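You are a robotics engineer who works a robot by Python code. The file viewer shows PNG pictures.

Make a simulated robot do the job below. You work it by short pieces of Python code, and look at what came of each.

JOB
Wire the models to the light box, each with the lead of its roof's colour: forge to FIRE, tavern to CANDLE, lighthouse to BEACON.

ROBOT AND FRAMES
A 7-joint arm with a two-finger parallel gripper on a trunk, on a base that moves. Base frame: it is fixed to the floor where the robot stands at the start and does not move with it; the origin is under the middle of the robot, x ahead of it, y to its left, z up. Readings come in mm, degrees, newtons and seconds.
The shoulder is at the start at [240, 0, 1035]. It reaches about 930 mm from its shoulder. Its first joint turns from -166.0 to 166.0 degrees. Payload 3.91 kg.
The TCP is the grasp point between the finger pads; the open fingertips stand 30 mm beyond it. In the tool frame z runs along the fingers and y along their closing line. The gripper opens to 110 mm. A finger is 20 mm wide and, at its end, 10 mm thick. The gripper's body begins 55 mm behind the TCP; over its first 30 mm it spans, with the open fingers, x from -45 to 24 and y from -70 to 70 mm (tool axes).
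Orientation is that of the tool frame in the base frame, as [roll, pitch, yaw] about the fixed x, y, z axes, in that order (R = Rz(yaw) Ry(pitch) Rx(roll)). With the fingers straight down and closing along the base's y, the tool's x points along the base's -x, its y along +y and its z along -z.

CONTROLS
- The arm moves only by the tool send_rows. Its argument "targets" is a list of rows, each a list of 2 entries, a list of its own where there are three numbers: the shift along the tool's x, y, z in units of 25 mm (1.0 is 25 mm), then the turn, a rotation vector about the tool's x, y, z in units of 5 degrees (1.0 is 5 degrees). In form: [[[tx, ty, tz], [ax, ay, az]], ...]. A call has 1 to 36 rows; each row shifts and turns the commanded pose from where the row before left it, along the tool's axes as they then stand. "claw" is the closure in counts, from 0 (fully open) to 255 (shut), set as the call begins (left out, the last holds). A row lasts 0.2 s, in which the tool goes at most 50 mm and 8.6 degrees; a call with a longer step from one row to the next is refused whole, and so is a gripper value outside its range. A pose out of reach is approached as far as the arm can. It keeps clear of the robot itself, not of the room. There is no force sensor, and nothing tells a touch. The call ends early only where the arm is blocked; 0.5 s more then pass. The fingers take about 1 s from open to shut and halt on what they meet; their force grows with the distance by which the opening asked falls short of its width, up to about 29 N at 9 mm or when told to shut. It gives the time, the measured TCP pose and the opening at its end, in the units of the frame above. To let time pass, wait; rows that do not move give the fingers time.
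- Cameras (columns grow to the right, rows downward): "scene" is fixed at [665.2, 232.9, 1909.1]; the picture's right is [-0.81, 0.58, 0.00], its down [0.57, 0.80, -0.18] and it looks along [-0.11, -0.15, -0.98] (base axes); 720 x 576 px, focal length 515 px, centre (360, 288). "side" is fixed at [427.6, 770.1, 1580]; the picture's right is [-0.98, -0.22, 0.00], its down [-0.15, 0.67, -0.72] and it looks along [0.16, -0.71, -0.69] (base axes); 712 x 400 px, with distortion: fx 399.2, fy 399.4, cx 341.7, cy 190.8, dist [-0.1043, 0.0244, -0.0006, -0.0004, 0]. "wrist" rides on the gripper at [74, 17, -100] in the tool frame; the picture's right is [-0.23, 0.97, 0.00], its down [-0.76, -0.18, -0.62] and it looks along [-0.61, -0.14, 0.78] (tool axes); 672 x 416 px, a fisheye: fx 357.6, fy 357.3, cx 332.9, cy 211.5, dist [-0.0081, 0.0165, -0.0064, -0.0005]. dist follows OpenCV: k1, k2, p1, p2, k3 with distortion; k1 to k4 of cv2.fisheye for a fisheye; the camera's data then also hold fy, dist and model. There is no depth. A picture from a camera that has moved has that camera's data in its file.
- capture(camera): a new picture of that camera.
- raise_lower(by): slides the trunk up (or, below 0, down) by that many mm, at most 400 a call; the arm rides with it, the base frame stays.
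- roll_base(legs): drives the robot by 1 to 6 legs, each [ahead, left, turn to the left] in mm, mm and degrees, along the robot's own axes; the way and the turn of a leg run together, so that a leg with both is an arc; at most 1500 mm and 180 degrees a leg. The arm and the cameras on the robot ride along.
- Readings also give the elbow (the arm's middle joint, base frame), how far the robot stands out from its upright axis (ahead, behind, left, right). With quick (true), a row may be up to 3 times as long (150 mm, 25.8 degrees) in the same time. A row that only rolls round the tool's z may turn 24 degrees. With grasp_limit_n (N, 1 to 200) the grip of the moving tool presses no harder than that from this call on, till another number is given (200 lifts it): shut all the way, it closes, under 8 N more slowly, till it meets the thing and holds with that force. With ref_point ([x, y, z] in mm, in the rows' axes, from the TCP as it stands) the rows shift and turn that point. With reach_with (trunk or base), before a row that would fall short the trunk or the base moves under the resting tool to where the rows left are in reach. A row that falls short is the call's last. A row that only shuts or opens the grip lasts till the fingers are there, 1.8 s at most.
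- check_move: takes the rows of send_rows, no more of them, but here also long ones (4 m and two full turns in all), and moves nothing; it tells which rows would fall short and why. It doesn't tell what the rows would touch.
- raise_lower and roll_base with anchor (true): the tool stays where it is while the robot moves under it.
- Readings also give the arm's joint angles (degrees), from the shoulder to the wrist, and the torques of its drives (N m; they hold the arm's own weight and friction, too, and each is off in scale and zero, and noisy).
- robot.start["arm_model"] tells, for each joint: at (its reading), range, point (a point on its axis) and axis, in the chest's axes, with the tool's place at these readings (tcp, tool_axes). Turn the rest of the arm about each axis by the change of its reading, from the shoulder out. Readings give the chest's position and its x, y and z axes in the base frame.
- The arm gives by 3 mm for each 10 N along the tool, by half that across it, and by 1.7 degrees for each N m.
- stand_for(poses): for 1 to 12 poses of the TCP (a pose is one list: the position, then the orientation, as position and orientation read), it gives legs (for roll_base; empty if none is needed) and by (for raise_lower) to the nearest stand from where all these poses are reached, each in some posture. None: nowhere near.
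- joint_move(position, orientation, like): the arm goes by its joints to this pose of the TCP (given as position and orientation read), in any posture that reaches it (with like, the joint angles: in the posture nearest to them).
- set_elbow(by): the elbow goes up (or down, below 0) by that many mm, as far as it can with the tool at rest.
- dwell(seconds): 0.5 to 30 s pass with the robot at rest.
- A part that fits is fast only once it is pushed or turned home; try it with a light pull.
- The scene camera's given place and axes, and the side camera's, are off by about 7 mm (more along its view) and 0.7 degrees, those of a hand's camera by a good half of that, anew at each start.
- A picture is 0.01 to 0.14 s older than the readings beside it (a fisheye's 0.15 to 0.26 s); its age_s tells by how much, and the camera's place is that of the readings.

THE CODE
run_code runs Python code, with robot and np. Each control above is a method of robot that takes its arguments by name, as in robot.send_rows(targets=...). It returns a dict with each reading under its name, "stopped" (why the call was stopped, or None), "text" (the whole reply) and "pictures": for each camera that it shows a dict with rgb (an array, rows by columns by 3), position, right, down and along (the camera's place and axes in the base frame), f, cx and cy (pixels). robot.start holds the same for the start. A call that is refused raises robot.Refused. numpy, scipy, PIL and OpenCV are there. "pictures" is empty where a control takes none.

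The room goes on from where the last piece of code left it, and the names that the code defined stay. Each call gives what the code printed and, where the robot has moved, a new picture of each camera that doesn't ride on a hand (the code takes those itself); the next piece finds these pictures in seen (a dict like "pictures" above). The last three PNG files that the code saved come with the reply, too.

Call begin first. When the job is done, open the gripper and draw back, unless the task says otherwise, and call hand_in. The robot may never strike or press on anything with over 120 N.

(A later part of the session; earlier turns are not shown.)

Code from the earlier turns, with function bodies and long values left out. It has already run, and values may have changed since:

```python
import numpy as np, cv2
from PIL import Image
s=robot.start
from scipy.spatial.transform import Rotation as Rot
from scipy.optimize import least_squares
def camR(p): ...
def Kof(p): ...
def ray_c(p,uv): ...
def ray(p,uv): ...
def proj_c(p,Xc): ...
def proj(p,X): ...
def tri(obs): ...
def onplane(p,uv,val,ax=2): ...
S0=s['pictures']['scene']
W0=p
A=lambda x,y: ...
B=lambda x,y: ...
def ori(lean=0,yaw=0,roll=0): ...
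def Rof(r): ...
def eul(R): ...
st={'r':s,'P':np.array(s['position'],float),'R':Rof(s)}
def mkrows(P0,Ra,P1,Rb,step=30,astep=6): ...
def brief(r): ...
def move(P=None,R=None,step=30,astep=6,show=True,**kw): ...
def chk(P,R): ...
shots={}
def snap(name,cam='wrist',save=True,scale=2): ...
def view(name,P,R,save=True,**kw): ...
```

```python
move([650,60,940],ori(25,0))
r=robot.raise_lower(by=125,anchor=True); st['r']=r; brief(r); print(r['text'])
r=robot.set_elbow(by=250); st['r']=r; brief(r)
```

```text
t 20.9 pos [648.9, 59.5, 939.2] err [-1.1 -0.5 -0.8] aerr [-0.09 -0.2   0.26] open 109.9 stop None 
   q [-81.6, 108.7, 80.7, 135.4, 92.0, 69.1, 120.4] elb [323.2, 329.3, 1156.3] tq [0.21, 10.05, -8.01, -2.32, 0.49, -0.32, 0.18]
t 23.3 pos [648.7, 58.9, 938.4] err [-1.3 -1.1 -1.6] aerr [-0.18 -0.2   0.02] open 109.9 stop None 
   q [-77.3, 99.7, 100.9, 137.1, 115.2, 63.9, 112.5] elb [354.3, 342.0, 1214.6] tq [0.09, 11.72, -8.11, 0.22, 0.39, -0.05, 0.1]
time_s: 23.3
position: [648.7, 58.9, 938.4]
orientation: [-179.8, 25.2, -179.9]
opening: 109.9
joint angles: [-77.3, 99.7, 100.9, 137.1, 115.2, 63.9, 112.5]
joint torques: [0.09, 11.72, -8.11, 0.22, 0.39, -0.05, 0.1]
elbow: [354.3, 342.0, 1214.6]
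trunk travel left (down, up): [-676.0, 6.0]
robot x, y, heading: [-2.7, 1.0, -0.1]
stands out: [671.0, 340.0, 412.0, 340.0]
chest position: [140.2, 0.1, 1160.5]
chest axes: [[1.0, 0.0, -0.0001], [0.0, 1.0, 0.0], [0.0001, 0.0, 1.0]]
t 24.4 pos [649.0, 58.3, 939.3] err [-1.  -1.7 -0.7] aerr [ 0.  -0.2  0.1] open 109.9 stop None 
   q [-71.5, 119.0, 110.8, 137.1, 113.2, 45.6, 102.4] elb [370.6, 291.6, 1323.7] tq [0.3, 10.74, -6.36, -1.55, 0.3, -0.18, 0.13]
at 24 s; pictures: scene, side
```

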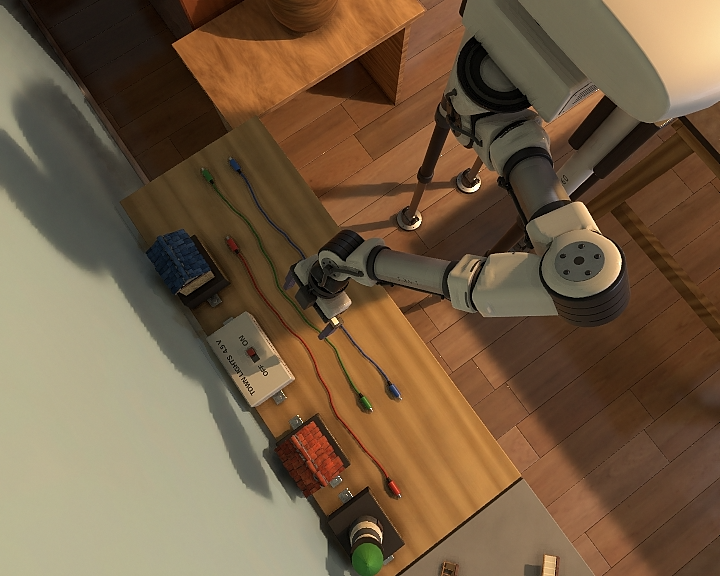

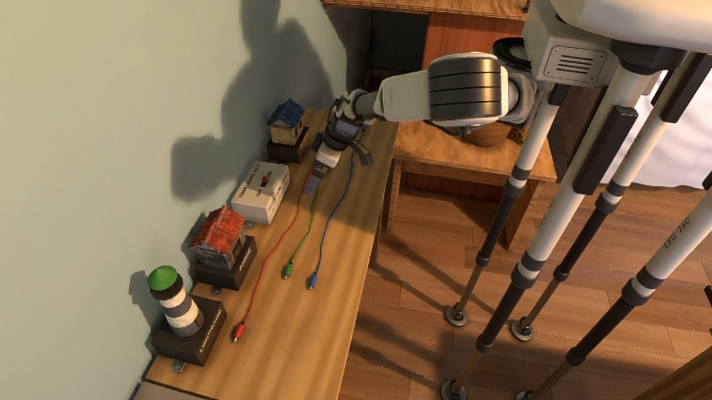

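```python
am=s['arm_model']; q0=np.array(am['at']); PT=np.array(am['point']); AX=np.array(am['axis']); AX/=np.linalg.norm(AX,axis=1)[:,None]; RG=np.array(am['range'])
def fk(q,chest=None,full=False):
    chest=np.array(st['r']['chest position']) if chest is None else np.array(chest)
    R=np.eye(3);t=np.zeros(3);pts=[]
    for i in range(7):
        pts.append(R@PT[i]+t+chest)
        Ri=Rot.from_rotvec(AX[i]*np.radians(q[i]-q0[i])).as_matrix()
        t=t+R@(PT[i]-Ri@PT[i]);R=R@Ri
    P=R@np.array(am['tcp'])+t+chest; Rt=R@np.array(am['tool_axes']).T
    return (P,Rt,pts) if full else (P,Rt)
print(fk(st['r']['joint angles']))
def ik(P,R,qi,chest=None,w=0.002,mar=3):
    def f(q):
        p,r=fk(q,chest); return np.r_[p-P,Rot.from_matrix(r@R.T).as_rotvec(degrees=True)*3,w*(q-qi)]
    o=least_squares(f,np.clip(qi,RG[:,0]+mar+.1,RG[:,1]-mar-.1),bounds=(RG[:,0]+mar,RG[:,1]-mar)); return o.x,np.linalg.norm(o.fun[:6])
tg={'redL':([725,439,830],90),'greenL':([674,267,830],90),'blueL':([610,283,830],90),'redR':([712,-180,830],-90),'greenR':([670,-349,830],-90),'blueR':([606,-334,830],-90),
'tav':([725,-158,850],0),'cand':([725,8,850],0),'fire':([725,60,850],0),'beac':([725,112,850],0),'forge':([725,286,850],0),'lh':([725,463,850],0)}
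for ch in (1035,1160):
  for nm,qi in (('left',[-60,95,100,120,110,70,60]),('right',[60,95,-100,120,-110,70,-60])):
    print(ch,nm)
    for k,(P,yw) in tg.items():
        q,e=ik(np.array(P,float),ori(25,yw),np.array(qi,float),[140,0,ch]); print('  ',k,q.round(0),round(e,1),fk(q,[140,0,ch],True)[2][3].round(0))
```

```text
(array([648.52,  58.8 , 938.66]), array([[-0.9 , -0.  ,  0.43],
       [-0.  ,  1.  , -0.  ],
       [-0.43, -0.  , -0.9 ]]))
1035 left
   redL [-74. 100. 105.  79. 103.  80.  82.] 0.0 [ 371.  334. 1086.]
   greenL [-75. 105. 104. 110. 101.  86.  55.] 0.0 [ 362.  330. 1120.]
   blueL [-86. 107. 104. 120. 102.  84.  54.] 0.0 [ 301.  342. 1135.]
   redR [-37. 121. 118. 122.  98.  24. 169.] 59.8 [ 513.  164. 1206.]
   greenR [-18. 107. 107. 110.  90.  44. 169.] 32.0 [ 580.   73. 1133.]
   blueR [-22. 105. 102. 119.  90.  48. 169.] 14.0 [ 578.   98. 1119.]
   tav [-37. 104.  98. 119. 107.  73.  93.] 0.0 [ 542.  181. 1118.]
   cand [-62. 105.  98. 124. 106.  64. 112.] 0.0 [ 433.  293. 1123.]
   fire [-69. 104.  98. 124. 104.  62. 120.] 0.0 [ 396.  315. 1119.]
   beac [-76. 103.  97. 121. 102.  60. 129.] 0.0 [ 361.  332. 1111.]
   forge [-89.  94.  93. 106.  95.  62. 161.] 0.0 [ 285.  358. 1058.]
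   lh [-89. 101. 103.  88.  90.  51. 169.] 41.4 [ 281.  354. 1096.]
1035 right
   redL [   4.  104. -108.   92.  -90.   45. -169.] 46.0 [ 594.    9. 1110.]
   greenL [  27.  118. -114.  119.  -90.   31. -169.] 40.1 [ 544. -116. 1192.]
   blueL [  29.  111. -105.  125.  -90.   41. -169.] 20.5 [ 555. -133. 1153.]
   redR [  63.  104. -103.  108.  -99.   91.  -46.] 0.0 [ 430. -298. 1112.]
   greenR [  81.  104. -105.  103. -103.   82.  -66.] 0.0 [ 331. -341. 1115.]
   blueR [  89.  107. -104.  116. -103.   81.  -61.] 0.0 [ 278. -346. 1133.]
   tav [  80.  101.  -96.  119. -100.   60. -137.] 0.0 [ 334. -343. 1100.]
   cand [  60.  105.  -98.  124. -106.   65. -109.] 0.0 [ 445. -285. 1124.]
   fire [  52.  105.  -98.  124. -107.   68. -103.] 0.0 [ 482. -254. 1123.]
   beac [  44.  105.  -98.  121. -107.   71.  -97.] 0.0 [ 516. -217. 1121.]
   forge [  16.  102.  -99.  106. -106.   78.  -87.] 0.0 [ 589.  -66. 1104.]
   lh [ -12.   98. -100.   76. -106.   82.  -90.] 0.0 [ 583.  108. 1076.]
1160 left
   redL [-71.  90. 113.  74. 110.  71.  79.] 0.0 [ 388.  330. 1146.]
   greenL [-71.  95. 115. 106. 113.  80.  50.] 0.0 [ 385.  331. 1173.]
   blueL [-80.  97. 118. 116. 116.  78.  48.] 0.0 [ 331.  349. 1189.]
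   redR [-22. 116. 144. 109. 161.  -9. 113.] 34.6 [ 559.  107. 1293.]
   greenR [ -4. 110. 133. 104.  90.  20. 169.] 21.1 [ 588.    0. 1258.]
   blueR [ -7. 110. 131. 112.  90.  21. 169.] 2.9 [ 586.   16. 1263.]
   tav [-33.  95. 112. 115. 123.  67.  87.] 0.0 [ 561.  167. 1175.]
   cand [-56. 100. 116. 121. 123.  54. 101.] 0.0 [ 467.  278. 1205.]
   fire [-62. 101. 118. 120. 121.  49. 108.] 0.0 [ 435.  300. 1215.]
   beac [-67. 103. 119. 118. 118.  45. 116.] 0.0 [ 405.  316. 1222.]
   forge [-84.  93. 111. 102. 102.  45. 156.] 0.0 [ 309.  355. 1168.]
   lh [-82.  99. 121.  83.  90.  33. 169.] 35.7 [ 317.  351. 1198.]
1160 right
   redL [  -5.  101. -128.   86.  -90.   26. -169.] 38.9 [ 594.   57. 1210.]
   greenL [   7.  118. -144.  111.  -91.    7. -169.] 22.7 [ 571.  -20. 1304.]
   blueL [   8.  117. -139.  117.  -90.   12. -169.] 4.9 [ 573.  -25. 1300.]
   redR [  60.   92. -113.  103. -111.   85.  -42.] 0.0 [ 449. -295. 1160.]
   greenR [  76.   95. -116.   98. -113.   75.  -61.] 0.0 [ 355. -343. 1174.]
   blueR [  84.   98. -118.  111. -116.   74.  -55.] 0.0 [ 309. -354. 1192.]
   tav [  72.  103. -119.  115. -114.   42. -125.] 0.0 [ 379. -328. 1222.]
   cand [  54.   99. -116.  121. -123.   56.  -99.] 0.0 [ 477. -270. 1202.]
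   fire [  47.   97. -115.  120. -124.   60.  -94.] 0.0 [ 509. -239. 1192.]
   beac [  39.   96. -114.  118. -123.   64.  -90.] 0.0 [ 538. -203. 1183.]
   forge [  14.   91. -109.  102. -119.   72.  -82.] 0.0 [ 598.  -53. 1156.]
   lh [ -14.   87. -106.   72. -114.   74.  -87.] 0.0 [ 580.  119. 1132.]
at 24 s; pictures: none, as the robot has not moved
```

```python
def ik3(P,R,qi,j3,chest):
    def f(q):
        p,r=fk(q,chest); return np.r_[p-P,Rot.from_matrix(r@R.T).as_rotvec(degrees=True)*3,(q[2]-j3),0.001*(q-qi)]
    o=least_squares(f,np.array(qi,float)); return o.x,np.linalg.norm(o.fun[:6])
for ch in (950,1035,1160):
  for j3 in (30,50,70,90):
    for k in ('forge','lh'):
        q,e=ik3(np.array(tg[k][0],float),ori(30,0),np.array([-80,80,j3,100,80,60,130.]),j3,[140,0,ch]); print(ch,k,q.round(0),round(e,1),fk(q,[140,0,ch],True)[2][3].round(0))
# hand-eye nominal
for n,p in shots.items():
    print(n,p['Rt'].T@(p['position']-p['tcp']),Rot.from_matrix(p['Rt'].T@camR(p)).as_rotvec(degrees=True))
for uv in [(612,210),(690,135),(720,340),(580,225)]: print(onplane(S0,uv,0),onplane(S0,uv,450))
```

```text
950 forge [-61.  50.  30. 107. 135. 116. 182.] 0.0 [400. 251. 744.]
950 lh [-69.  63.  30.  78. 130. 104. 202.] 0.0 [377. 306. 813.]
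950 forge [-75.  61.  50. 107. 120. 103. 172.] 0.0 [348. 308. 793.]
950 lh [-79.  71.  50.  78. 113.  93. 195.] 0.0 [331. 337. 855.]
950 forge [-87.  79.  70. 107. 104.  83. 164.] 0.0 [293. 354. 895.]
950 lh [-87.  84.  70.  78.  95.  79. 192.] 0.0 [293. 357. 923.]
950 forge [-91. 106.  90. 107.  84.  57. 162.] 0.0 [ 267.  347. 1047.]
950 lh [-90.  99.  90.  78.  74.  63. 193.] 0.0 [ 278.  355. 1009.]
1035 forge [-61.  39.  30. 109. 144. 110. 189.] 0.0 [377. 209. 773.]
1035 lh [-69.  54.  30.  79. 135.  99. 206.] 0.0 [367. 282. 847.]
1035 forge [-75.  47.  50. 109. 132. 102. 179.] 0.0 [337. 263. 806.]
1035 lh [-80.  61.  50.  79. 120.  89. 199.] 0.0 [326. 316. 882.]
1035 forge [-87.  63.  70. 109. 118.  86. 169.] 0.0 [293. 324. 883.]
1035 lh [-87.  73.  70.  79. 104.  76. 194.] 0.0 [291. 346. 944.]
1035 forge [-91.  88.  90. 109. 101.  62. 160.] 0.0 [ 269.  360. 1025.]
1035 lh [-90.  89.  90.  79.  85.  60. 193.] 0.0 [ 276.  360. 1029.]
1160 forge [-61.  25.  30. 105. 153.  98. 200.] 0.0 [342. 148. 846.]
1160 lh [-69.  43.  30.  75. 141.  88. 214.] 0.0 [355. 245. 920.]
1160 forge [-76.  31.  50. 105. 145.  93. 192.] 0.0 [316. 190. 862.]
1160 lh [-79.  50.  50.  75. 128.  81. 207.] 0.0 [322. 279. 945.]
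1160 forge [-87.  43.  70. 105. 135.  84. 182.] 0.0 [285. 250. 903.]
1160 lh [-86.  60.  70.  75. 114.  71. 201.] 0.0 [294. 315. 991.]
1160 forge [-92.  64.  90. 105. 121.  67. 168.] 0.0 [ 264.  325. 1003.]
1160 lh [-89.  74.  90.  75.  97.  57. 196.] 0.0 [ 282.  346. 1062.]
t1 [  73.39   17.71 -100.61] [-27.46 -34.61  98.73]
t2 [ 72.22  18.41 -98.52] [-27.23 -34.59  98.65]
t3 [ 72.79  18.84 -99.51] [-27.34 -34.58  98.78]
b1 [ 72.45  15.05 -98.12] [-27.31 -34.41  98.86]
b2 [ 72.21  16.95 -99.81] [-27.23 -34.55  98.72]
b3 [ 72.25  16.85 -98.98] [-27.22 -34.6   98.86]
b4 [ 73.89  17.   -98.17] [-27.36 -34.64  98.7 ]
b5 [ 73.    17.1  -98.68] [-27.45 -34.52  98.84]
[-516.98  260.71    0.  ] [-238.32  254.15  450.  ]
[-975.49  203.42    0.  ] [-588.75  210.37  450.  ]
[-511.95  876.32    0.  ] [-234.48  724.66  450.  ]
[-376.9   234.96    0.  ] [-131.26  234.48  450.  ]
at 24 s; pictures: none, as the robot has not moved
```

```python
def gray(p): return p['rgb'].astype(float)@np.array([.3,.59,.11])
def hole(p,uv,rad=9):
    g=gray(p); u,v=uv
    for it in range(4):
        x0,y0=int(round(u)),int(round(v)); 
        sub=g[y0-rad-3:y0+rad+4,x0-rad-3:x0+rad+4]
        yy,xx=np.mgrid[y0-rad-3:y0+rad+4,x0-rad-3:x0+rad+4]
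        d=np.hypot(xx-u,yy-v); m=(d>rad-0.5)&(d<rad+2.5)
        c=np.linalg.lstsq(np.c_[np.ones(m.sum()),xx[m]-u,yy[m]-v],sub[m],rcond=None)[0]
        bg=c[0]+c[1]*(xx-u)+c[2]*(yy-v); rel=sub/bg
        lo=np.percentile(rel[d<rad],15); th=(1+lo)/2
        w=np.clip((th-rel)/(0.5*(1-lo))+0.5,0,1)*(d<rad)
        u,v=(w*xx).sum()/w.sum(),(w*yy).sum()/w.sum()
    return np.array([u,v]),2*np.sqrt(w.sum()/np.pi)
H=lambda x,y:((x+.5)/2-.5,(y+.5)/2-.5)
obs=[]
man={'b1':[(538,391),(707,358),(884,326)],'b4':[(467,314),(648,272),(844,235)],'b5':[(574,449),(688,400),(828,341)],'t1':[(1083,238),(1176,226),(1256,216)]}
SK={}
for i,k in enumerate(['cand','fire','beac']):
    SK[k],e=tri([(shots[n],hole(shots[n],H(*man[n][i]))[0]) for n in man]); print(k,SK[k],e)
tiles=[]
for n,p in shots.items():
    for k in ['cand','fire','beac']:
        uv=proj(p,SK[k])[0]
        if 15<uv[0]<655 and 15<uv[1]<400:
            c,d=hole(p,uv); dist=np.linalg.norm(SK[k]-p['position'])
            print(n,k,c,c-uv,round(d,1),round(d*dist/357.6,2))
            obs.append((n,k,c))
            M=np.array([[5,0,80-5*c[0]],[0,5,80-5*c[1]]]); t=cv2.warpAffine(p['rgb'],M,(160,160),flags=cv2.INTER_CUBIC); cv2.drawMarker(t,(80,80),(0,255,0),0,10); cv2.putText(t,n+k,(2,14),0,.5,(255,255,0)); tiles.append(t)
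def sheet(tiles,name,nc=7):
    tiles=list(tiles)
    while len(tiles)%nc: tiles.append(np.zeros_like(tiles[0]))
    Image.fromarray(np.vstack([np.hstack(tiles[i:i+nc]) for i in range(0,len(tiles),nc)])).save(name)
sheet(tiles,'h.png')
```

```text
cand [759.85  11.02 826.51] [0.85 0.66 0.48 0.48]
fire [759.14  62.65 826.86] [1.23 0.67 0.42 0.6 ]
beac [758.95 113.98 827.02] [1.42 0.7  0.41 0.81]
t1 cand [541.15 118.96] [0.31 0.46] 7.7 7.07
t1 fire [587.87 112.44] [0.57 0.37] 8.2 8.17
t1 beac [627.4  107.12] [ 0.77 -0.3 ] 7.6 8.18
t2 cand [611.7  133.73] [-1.48  0.36] 9.0 6.14
t3 cand [613.66  84.36] [0.18 1.44] 12.1 6.6
b1 cand [268.54 195.42] [-1.33  0.52] 10.2 6.11
b1 fire [353.35 179.  ] [-2.02  0.81] 11.2 6.34
b1 beac [441.43 163.05] [-2.32  0.79] 11.3 6.5
b2 cand [278.67 191.83] [-0.14  2.07] 10.0 6.25
b2 fire [355.37 194.27] [-0.7   1.59] 9.4 6.26
b2 beac [420.47 197.  ] [-0.57  1.3 ] 8.4 6.16
b3 cand [317.18 210.11] [-0.36  0.63] 10.0 5.95
b3 fire [403.03 226.46] [-0.75  0.86] 10.2 5.96
b3 beac [485.44 242.07] [-0.7   0.83] 9.5 5.82
b4 cand [232.86 156.83] [ 1.05 -0.57] 11.4 6.34
b4 fire [323.57 135.87] [ 0.91 -0.93] 12.5 6.47
b4 beac [421.59 117.22] [ 0.75 -1.11] 12.8 6.64
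b5 cand [286.58 224.67] [-0.23 -0.61] 8.5 6.25
b5 fire [343.73 200.06] [ 0.23 -0.6 ] 9.2 6.02
b5 beac [413.57 170.25] [ 0.43 -0.53] 9.9 5.95
at 24 s; pictures: h.png
```

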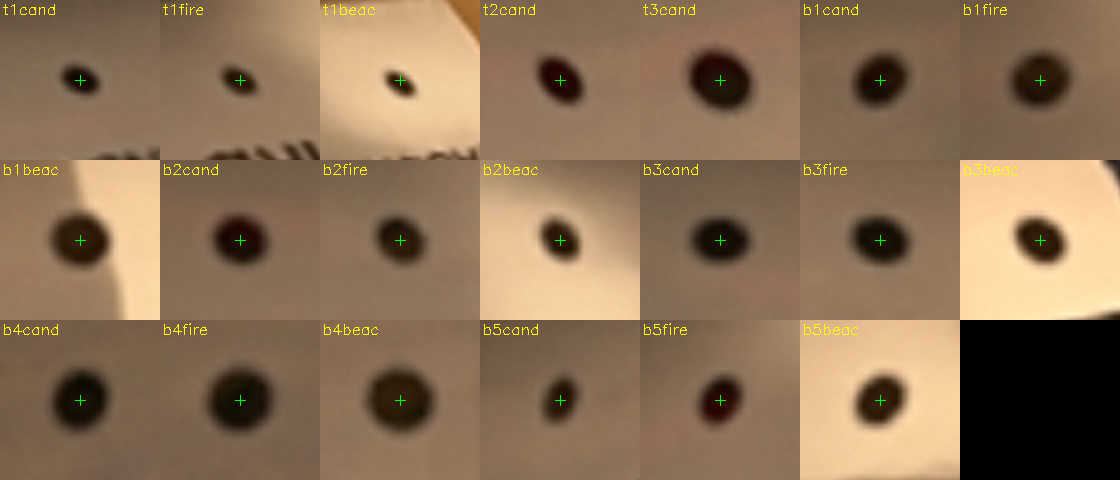

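```python
def snap(name,cam='wrist',save=True,scale=2):
    r=robot.capture(camera=cam); p=dict(r['pictures'][cam]); rr=st['r']
    p.update(tcp=np.array(rr['position'],float),Rt=Rof(rr),open=rr['opening'],cam=cam,Pc=st['P'].copy(),Rc=st['R'].copy(),q=np.array(rr['joint angles']),chest=np.array(rr['chest position']),base=rr['robot x, y, heading'])
    shots[name]=p
    if save:
        im=Image.fromarray(p['rgb']); im.resize((im.width*scale,im.height*scale),Image.BICUBIC).save(name+'.png')
    return p
cmd={'t1':([640,-158,950],ori(20)),'t2':([700,-158,865],ori(30)),'t3':([700,-120,865],ori(35,-20)),'b1':([690,60,870],ori(30,0)),'b2':([670,10,875],ori(30,30)),'b3':([690,30,875],ori(10,15,-15)),'b4':([705,70,865],ori(50,0,0)),'b5':([675,110,880],ori(25,-25,0))}
for n,(P,R) in cmd.items(): shots[n]['Pc']=np.array(P,float); shots[n]['Rc']=R
Z=[[[0,0,0],[0,0,0]]]
def grip(c,**kw):
    r=robot.send_rows(targets=Z,claw=int(c),**kw); st['r']=robot.dwell(seconds=0.7); return st['r']['opening']
r=robot.raise_lower(by=-125,anchor=True); st['r']=r; brief(r)
move([600,60,900],ori(0,0))
for c in (0,64,128,185,222,255):
    o=grip(c); print(c,o); snap('f%d'%c,save=c in (128,222,255))
```

```text
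t 25.2 pos [648.9, 58.4, 939.7] err [-1.1 -1.6 -0.3] aerr [-0.09 -0.2   0.06] open 109.9 stop None 
   q [-72.0, 119.9, 110.0, 137.2, 111.7, 45.3, 103.1] elb [370.3, 290.3, 1323.6] tq [0.98, 10.5, -6.62, -1.81, 0.45, -0.02, 0.06]
t 26.6 pos [598.2, 58.8, 899.3] err [-1.8 -1.2 -0.7] aerr [-0.1  0.2  0.1] open 109.9 stop None 
   q [-70.4, 106.5, 106.7, 130.2, 87.4, 66.9, 123.2] elb [388.0, 317.1, 1244.1] tq [0.68, 12.74, -7.63, -0.95, -0.06, 0.1, 0.12]
0 109.9
64 81.9
128 55.1
185 30.0
222 13.9
255 0.0
at 36 s; pictures: scene, side, f128.png, f222.png, f255.png
```

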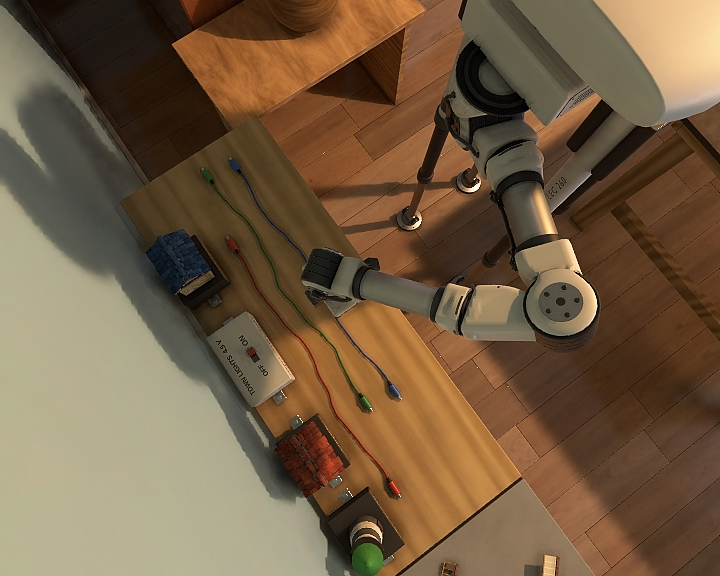

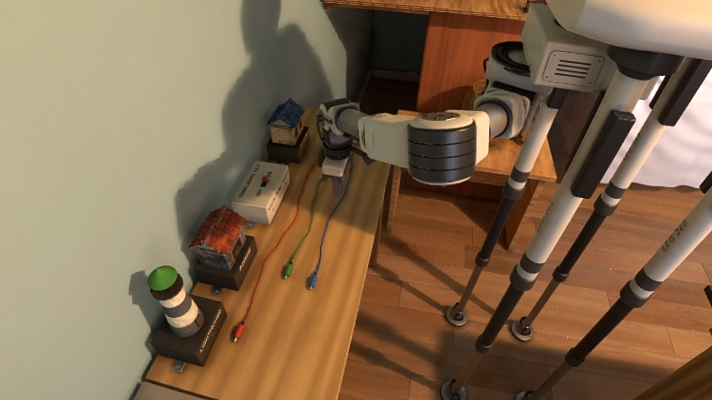

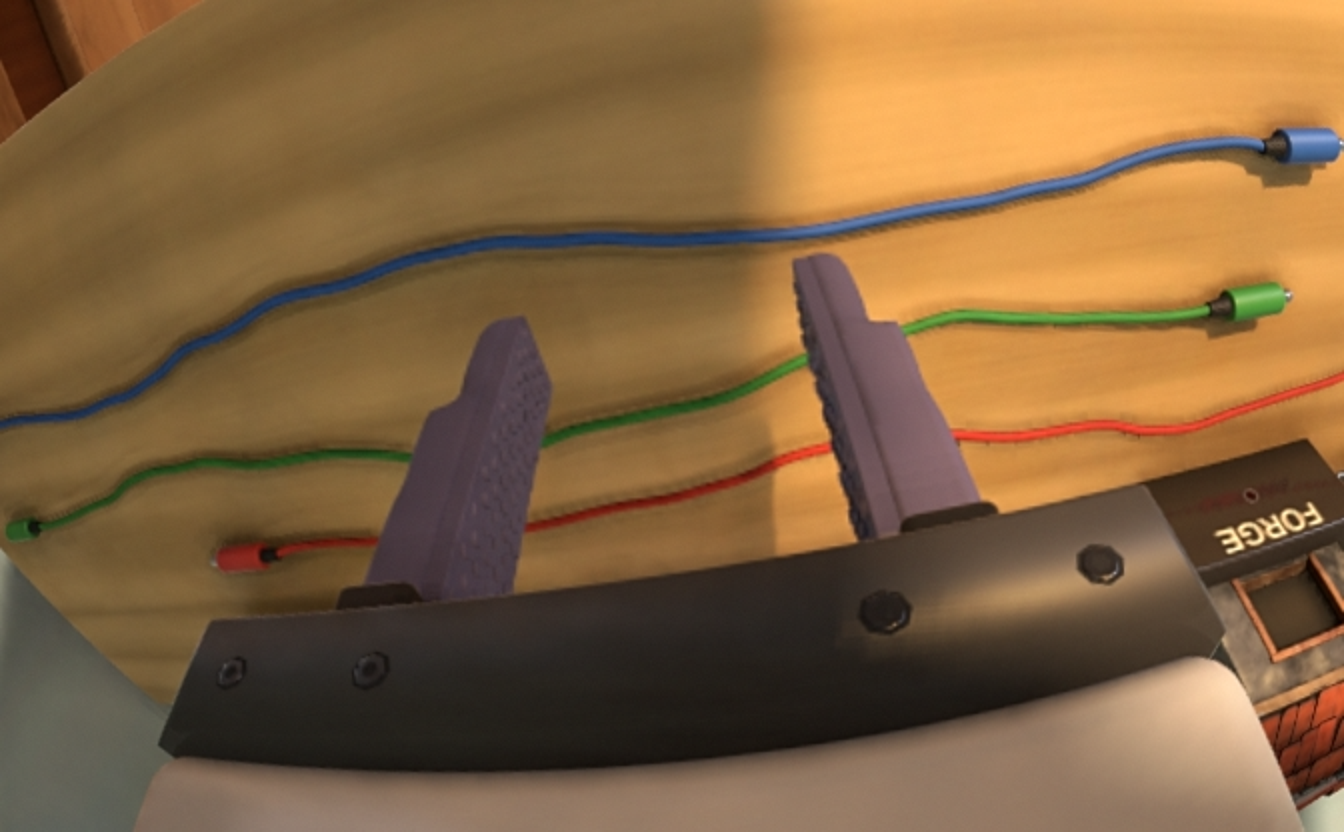

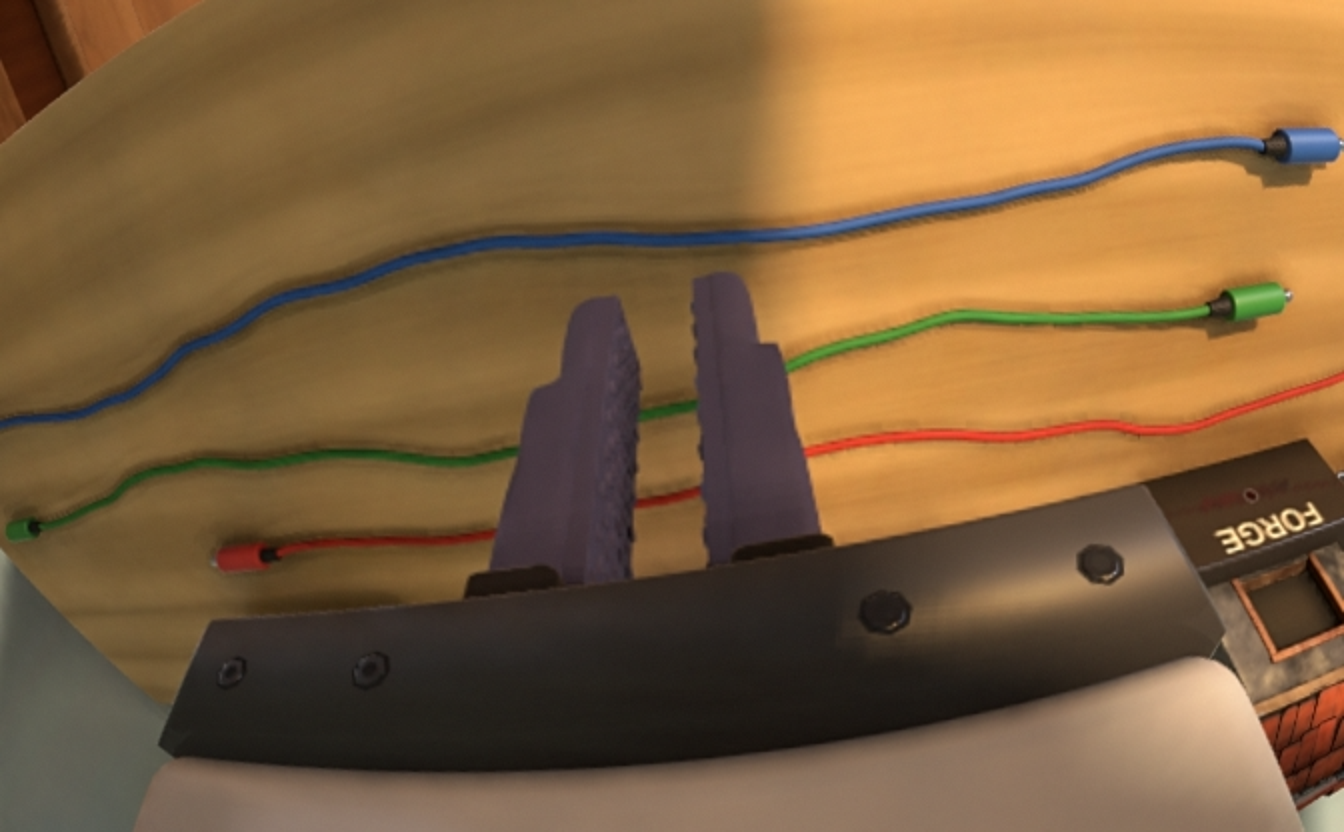

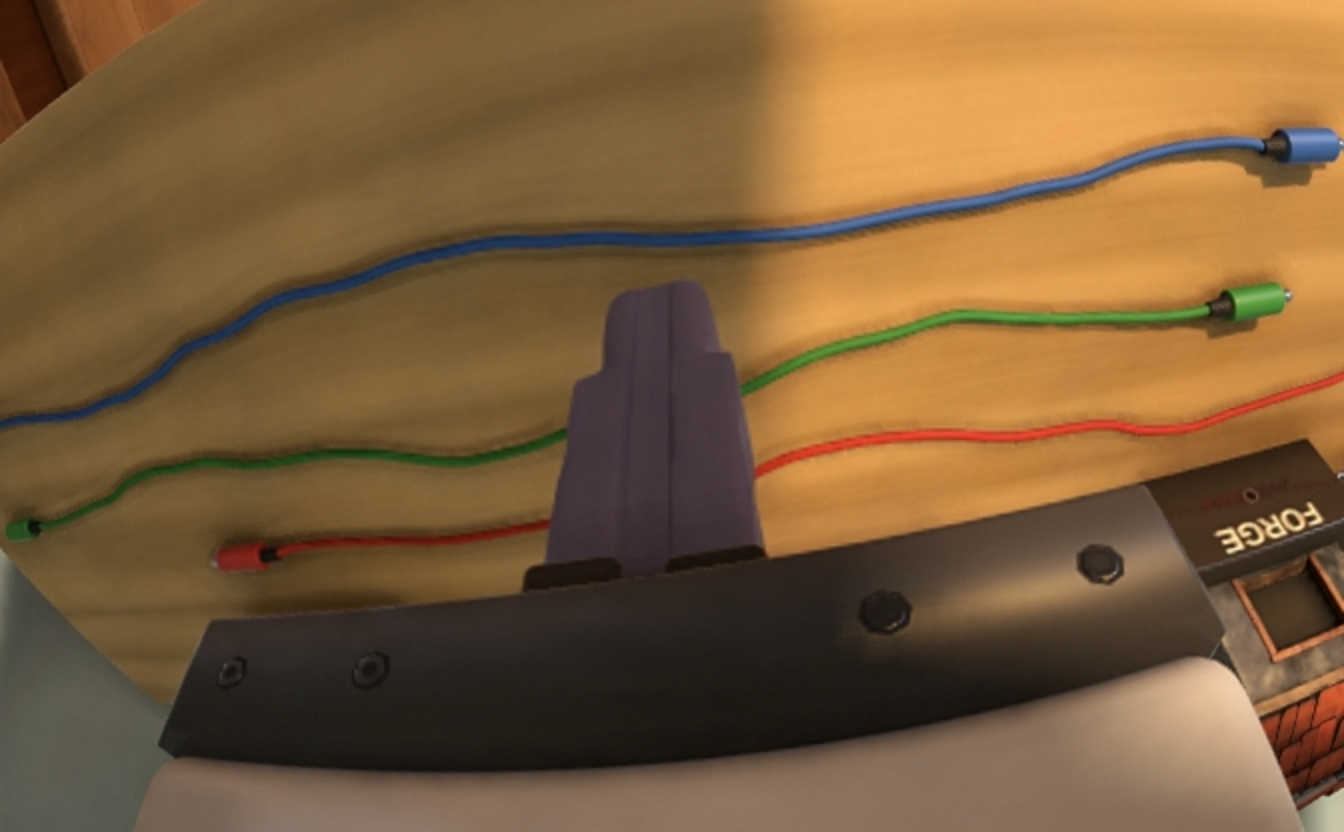

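```python
grip(0)
nom=W0
Rt0=Rof(s); 
tc0=np.array([74,17,-100.]); Rc0=Rt0.T@camR(W0)
HE={'t':tc0.copy(),'R':Rc0.copy()}
def projT(X,he=None):
    he=he or HE; return proj_c(W0,(np.atleast_2d(np.array(X,float))-he['t'])@he['R'])
def crop(p,c,sc=6,size=(240,240),gain=1.0):
    M=np.array([[sc,0,size[0]/2-sc*c[0]],[0,sc,size[1]/2-sc*c[1]]],float)
    t=cv2.warpAffine(p['rgb'],M,size,flags=cv2.INTER_CUBIC)
    if gain!=1: t=(255*(np.clip(t/255.*gain,0,1))**0.8).astype(np.uint8)
    return t,(lambda uv:(np.atleast_2d(uv)*sc+M[:,2]))
def mark(t,xy,col=(0,255,0),sz=8):
    for x,y in np.atleast_2d(xy): cv2.drawMarker(t,(int(round(x)),int(round(y))),col,0,sz)
tiles=[]
for sg in (-1,1):
  for c in (0,64,128,185,222):
    p=shots['f%d'%c]; o=p['open']/2
    cc=projT([10,sg*(o+6),18])[0]
    t,f=crop(p,cc,4,(280,400),1.3)
    mark(t,f(projT([[10,sg*o,30],[-10,sg*o,30],[10,sg*(o+10),30],[10,sg*o,0],[10,sg*(o+15),0]])))
    tiles.append(t)
sheet(tiles,'h.png',5)
```

```text
at 38 s; pictures: scene, side, h.png
```

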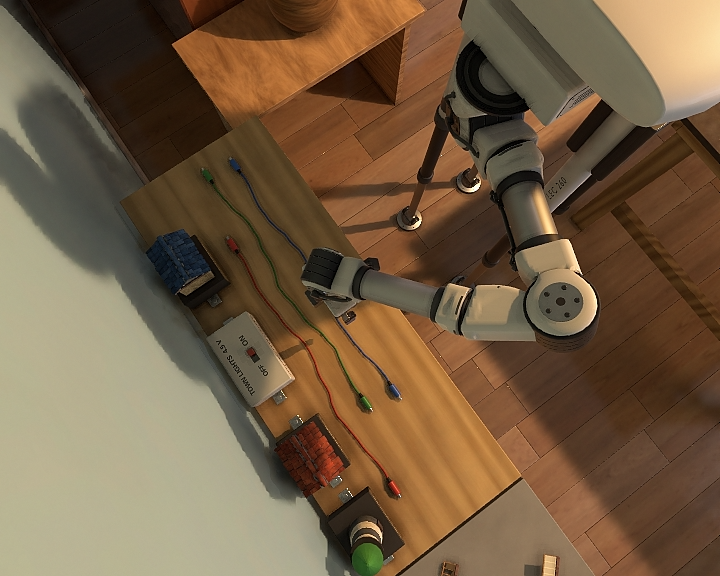

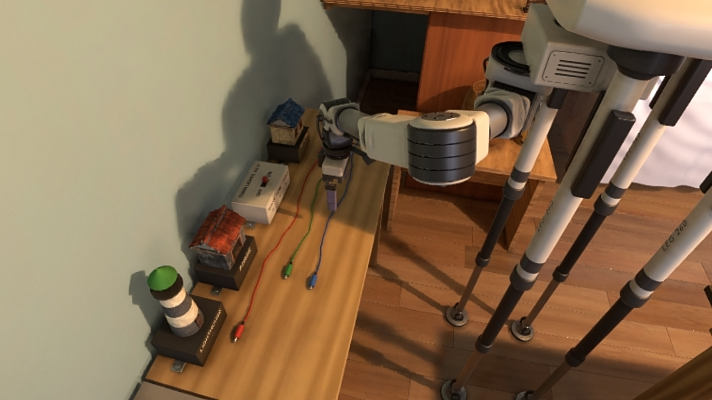

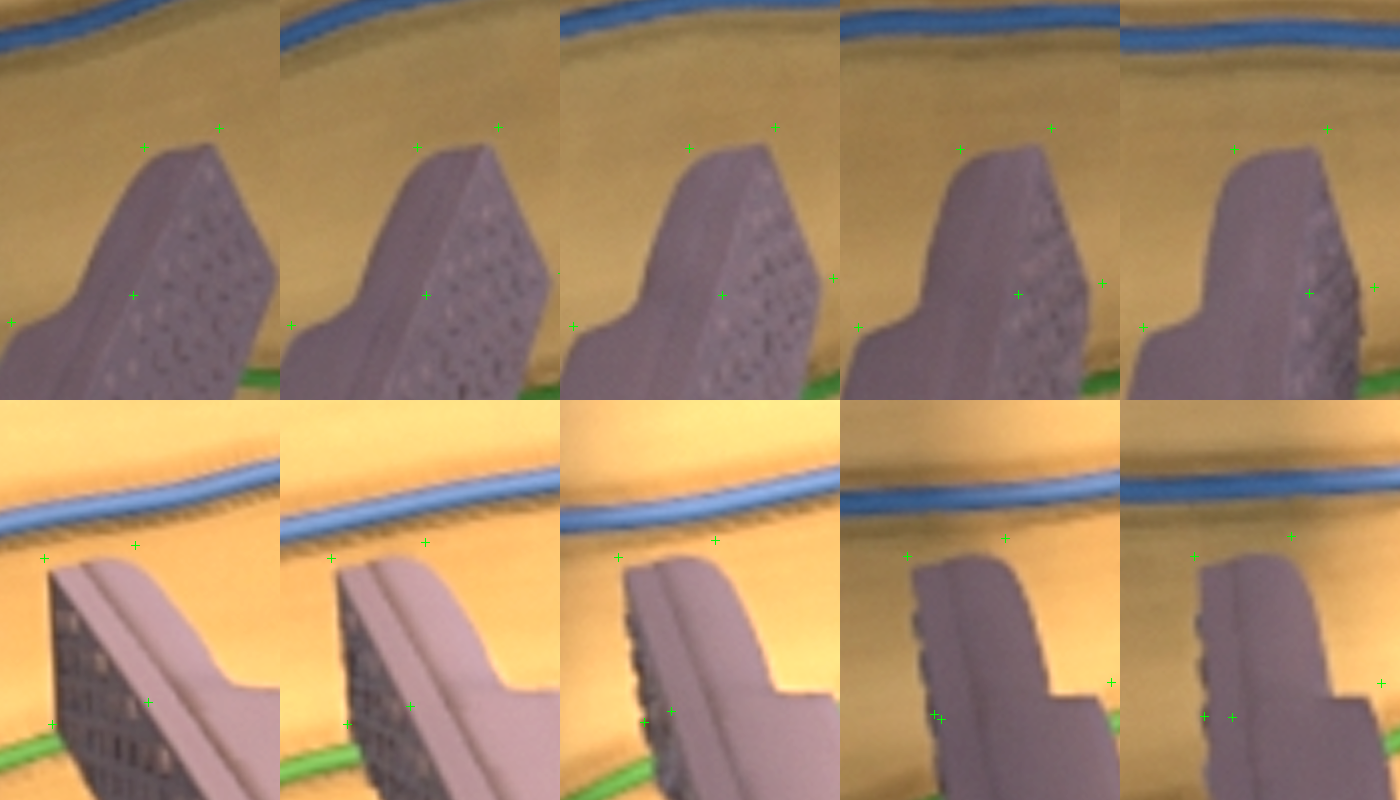

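```python
ftip=[]
for sg,L in ((-1,[(212,144),(209,144),(206,144),(200,145),(196,147)]),(1,[(49,171),(57,172),(63,170),(71,168),(78,166)])):
    for c,xy in zip((0,64,128,185,222),L):
        o=shots['f%d'%c]['open']/2; cc=projT([10,sg*(o+6),18])[0]
        ftip.append((sg,(255-c)/255*55,cc+(np.array(xy)-[140,200])/4))
view('b6',[690,60,872],ori(25,0),save=False)
view('b7',[660,40,900],ori(10,70),save=False)
view('g1',[690,286,872],ori(25,5))
view('g2',[670,270,880],ori(25,40),save=False)
view('g3',[660,420,885],ori(25,40))
view('g4',[650,262,870],ori(25,90))
```

```text
t 39.5 pos [689.1, 58.3, 872.3] err [-0.9 -1.7  0.3] aerr [-0.18 -0.1   0.02] open 109.8 stop None 
   q [-69.1, 99.9, 111.2, 128.2, 120.8, 56.1, 109.3] elb [396.5, 320.4, 1199.1] tq [1.3, 13.0, -8.59, 0.18, 0.38, -0.09, 0.04]
t 43.0 pos [658.5, 38.7, 899.7] err [-1.5 -1.3 -0.3] aerr [-0.16 -0.15  0.37] open 109.8 stop None 
   q [-60.7, 95.1, 101.4, 122.2, 99.2, 84.2, 47.4] elb [446.7, 297.0, 1177.2] tq [0.89, 13.26, -8.11, 0.5, 0.26, 0.12, 0.13]
t 46.5 pos [689.1, 284.4, 870.6] err [-0.9 -1.6 -1.4] aerr [-0.19  0.08  0.32] open 109.8 stop None 
   q [-89.5, 97.5, 110.4, 110.8, 104.3, 46.3, 146.9] elb [273.6, 354.6, 1185.1] tq [0.2, 14.22, -9.11, -0.24, 0.31, -0.36, 0.05]
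t 48.7 pos [668.5, 267.6, 880.0] err [-1.5 -2.4  0. ] aerr [-0.21 -0.31  0.13] open 109.8 stop None 
   q [-86.8, 97.4, 108.8, 118.5, 118.8, 63.7, 98.2] elb [294.0, 357.0, 1188.7] tq [0.8, 13.83, -8.81, 0.03, 0.49, 0.02, 0.04]
t 51.0 pos [658.5, 421.2, 884.2] err [-1.5  1.2 -0.8] aerr [-0.35 -0.29  0.09] open 109.8 stop None 
   q [-93.5, 98.1, 109.1, 100.8, 106.8, 53.4, 124.4] elb [250.9, 358.3, 1190.8] tq [0.73, 16.15, -9.44, -0.54, 0.46, -0.16, 0.08]
t 53.9 pos [648.9, 261.0, 868.1] err [-1.1 -1.  -1.9] aerr [ 0.1  -0.18  0.02] open 109.8 stop None 
   q [-77.7, 94.0, 108.0, 113.4, 113.8, 87.3, 50.6] elb [349.3, 343.8, 1169.1] tq [0.08, 15.2, -8.89, 0.32, 0.4, 0.23, 0.15]
at 55 s; pictures: scene, side, g1.png, g3.png, g4.png
```

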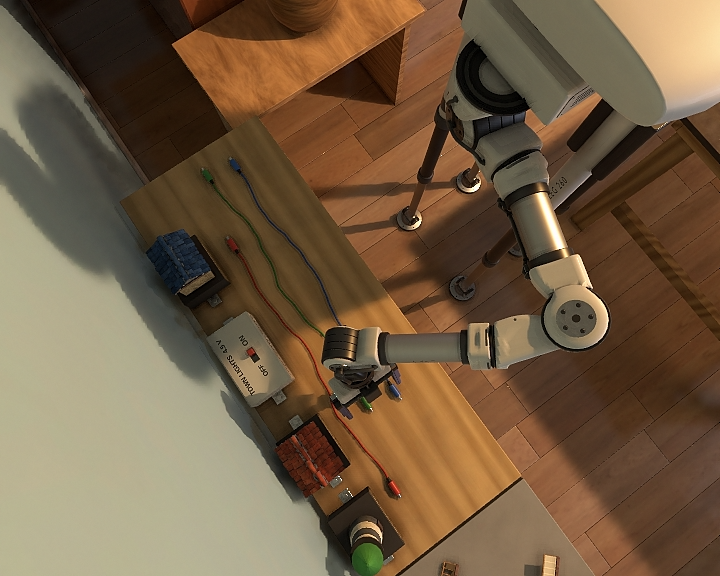

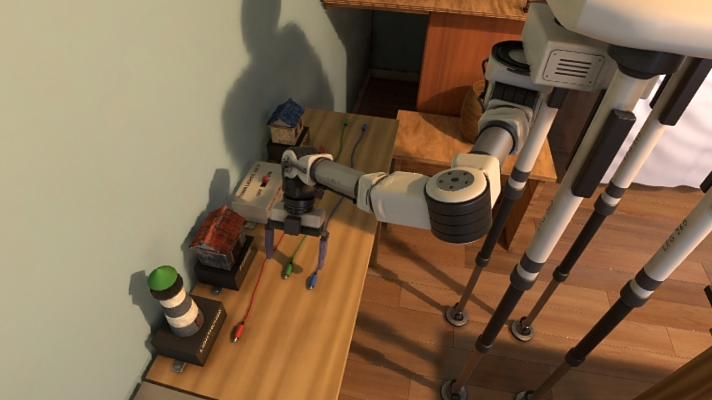

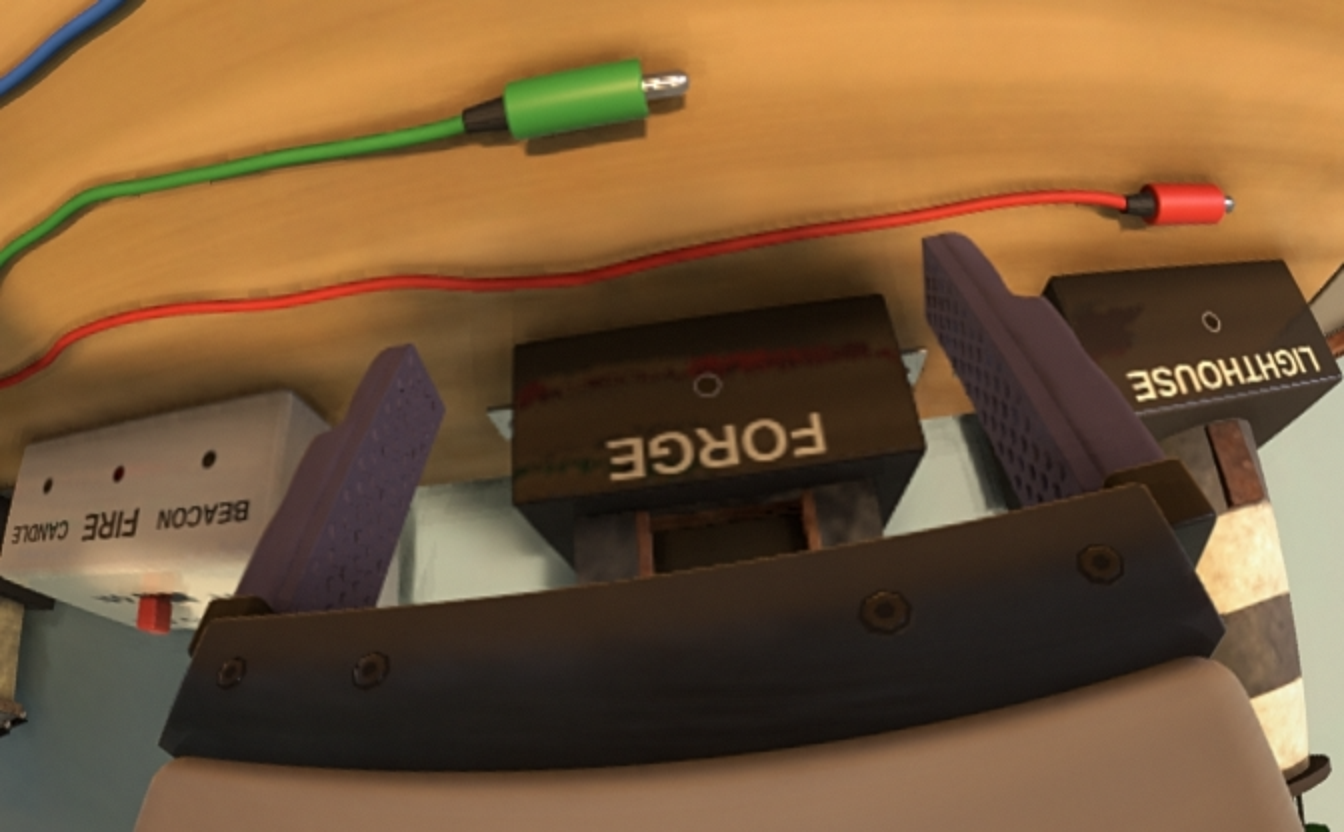

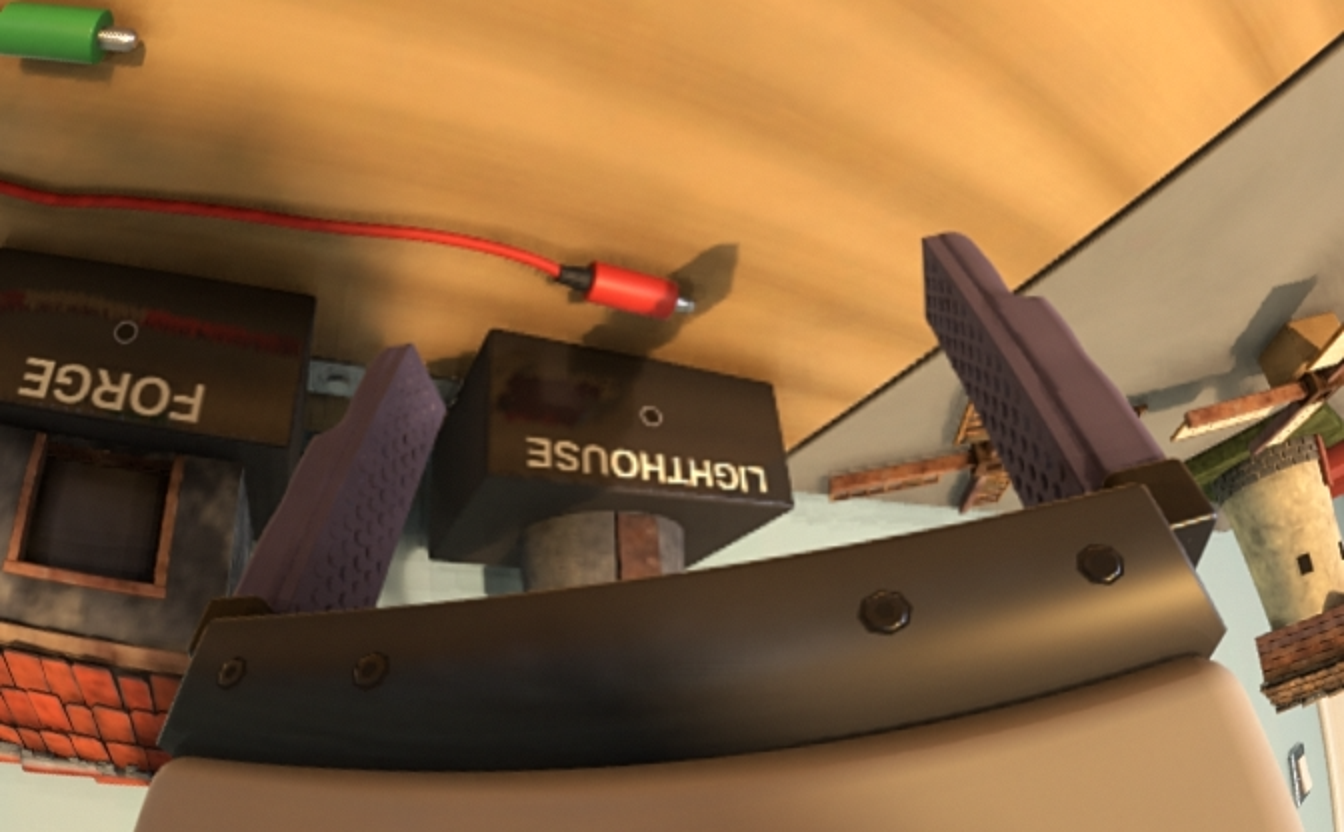

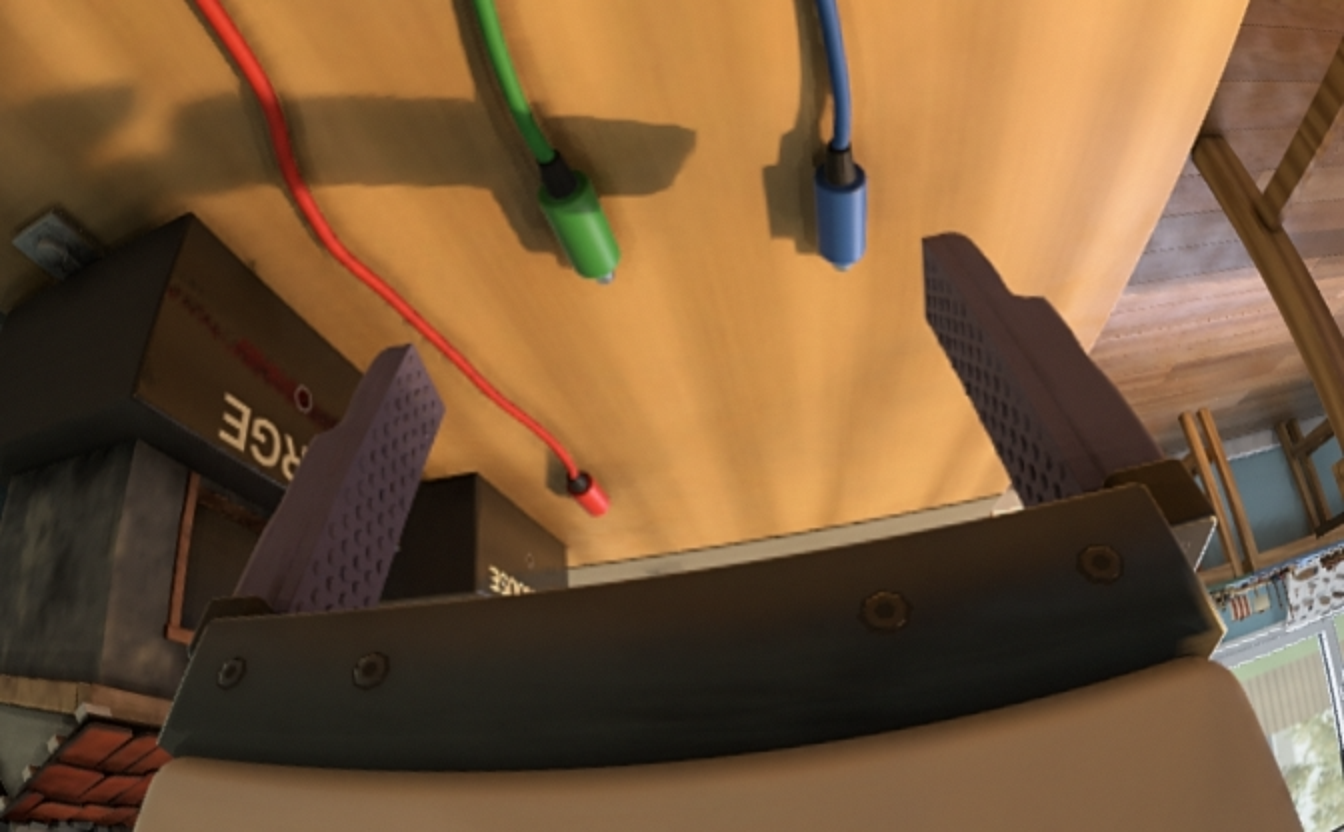

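```python
from scipy.ndimage import map_coordinates, gaussian_filter
from scipy.optimize import minimize
SK['tav'],e=tri([(shots['t1'],H(684,308)),(shots['t2'],H(661,363)),(shots['t3'],H(613,367))]);print(SK['tav'],e)
SK['forge'],e=tri([(shots['g1'],H(707,384)),(shots['g3'],H(126,332)),(shots['g4'],H(304,398))]);print(SK['forge'],e)
SK['lh'],e=tri([(shots['g1'],H(1211,322)),(shots['g3'],H(651,415))]);print(SK['lh'],e)
ang=np.linspace(0,2*np.pi,48,endpoint=False); CIR=np.c_[0*ang,np.cos(ang),np.sin(ang)]
def ring(p,X,rr=3.6,sr=4):
    g=p['rgb'][...,1].astype(float); c0=proj(p,X)[0]
    U=[proj(p,X+CIR*r) for r in (rr,rr-1.3,rr+1.3)]
    def sc(d):
        v=[map_coordinates(g,(u+d).T[::-1],order=1,mode='nearest') for u in U]
        return -np.mean(np.clip(v[0]-0.5*(v[1]+v[2]),-60,60))
    best=min(((sc(np.array([a,b])),a,b) for a in np.arange(-sr,sr+.1,.5) for b in np.arange(-sr,sr+.1,.5)))
    o=minimize(sc,best[1:],method='Nelder-Mead',options={'initial_simplex':np.array(best[1:])+np.array([[0,0],[.3,0],[0,.3]]),'xatol':.01})
    return c0+o.x,-o.fun
def detect(n,keys=None,pp=None):
    p=pp or shots[n]; out=[];tiles=[]
    for k in keys or SK:
        X=SK[k]; uv=proj(p,X)[0]; v=X-p['position']; dist=np.linalg.norm(v)
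        if not(15<uv[0]<655 and 15<uv[1]<400) or v[0]/dist<0.45 or dist>340: continue
        if uv[1]>312-(uv[0]-100)*0.14-10 and 80<uv[0]<610: continue
        c,d=hole(p,uv) if k in('cand','fire','beac') else ring(p,X)
        out.append((n,k,c)); t,f=crop(p,c,5,(160,160),1.3); mark(t,f(c)); cv2.putText(t,n+k+' %.0f'%d,(2,14),0,.5,(255,255,0)); tiles.append(t)
    return out,tiles
obs=[];tiles=[]
for n in shots:
    if n[0]=='f': continue
    o,t=detect(n); obs+=o; tiles+=t
sheet(tiles,'h.png',8)
```

```text
[ 760.68 -166.35  826.44] [0.2  0.19 0.07]
[759.61 293.87 827.74] [1.01 0.74 0.46]
[758.97 471.45 827.68] [0.68 0.68]
at 55 s; pictures: h.png
```

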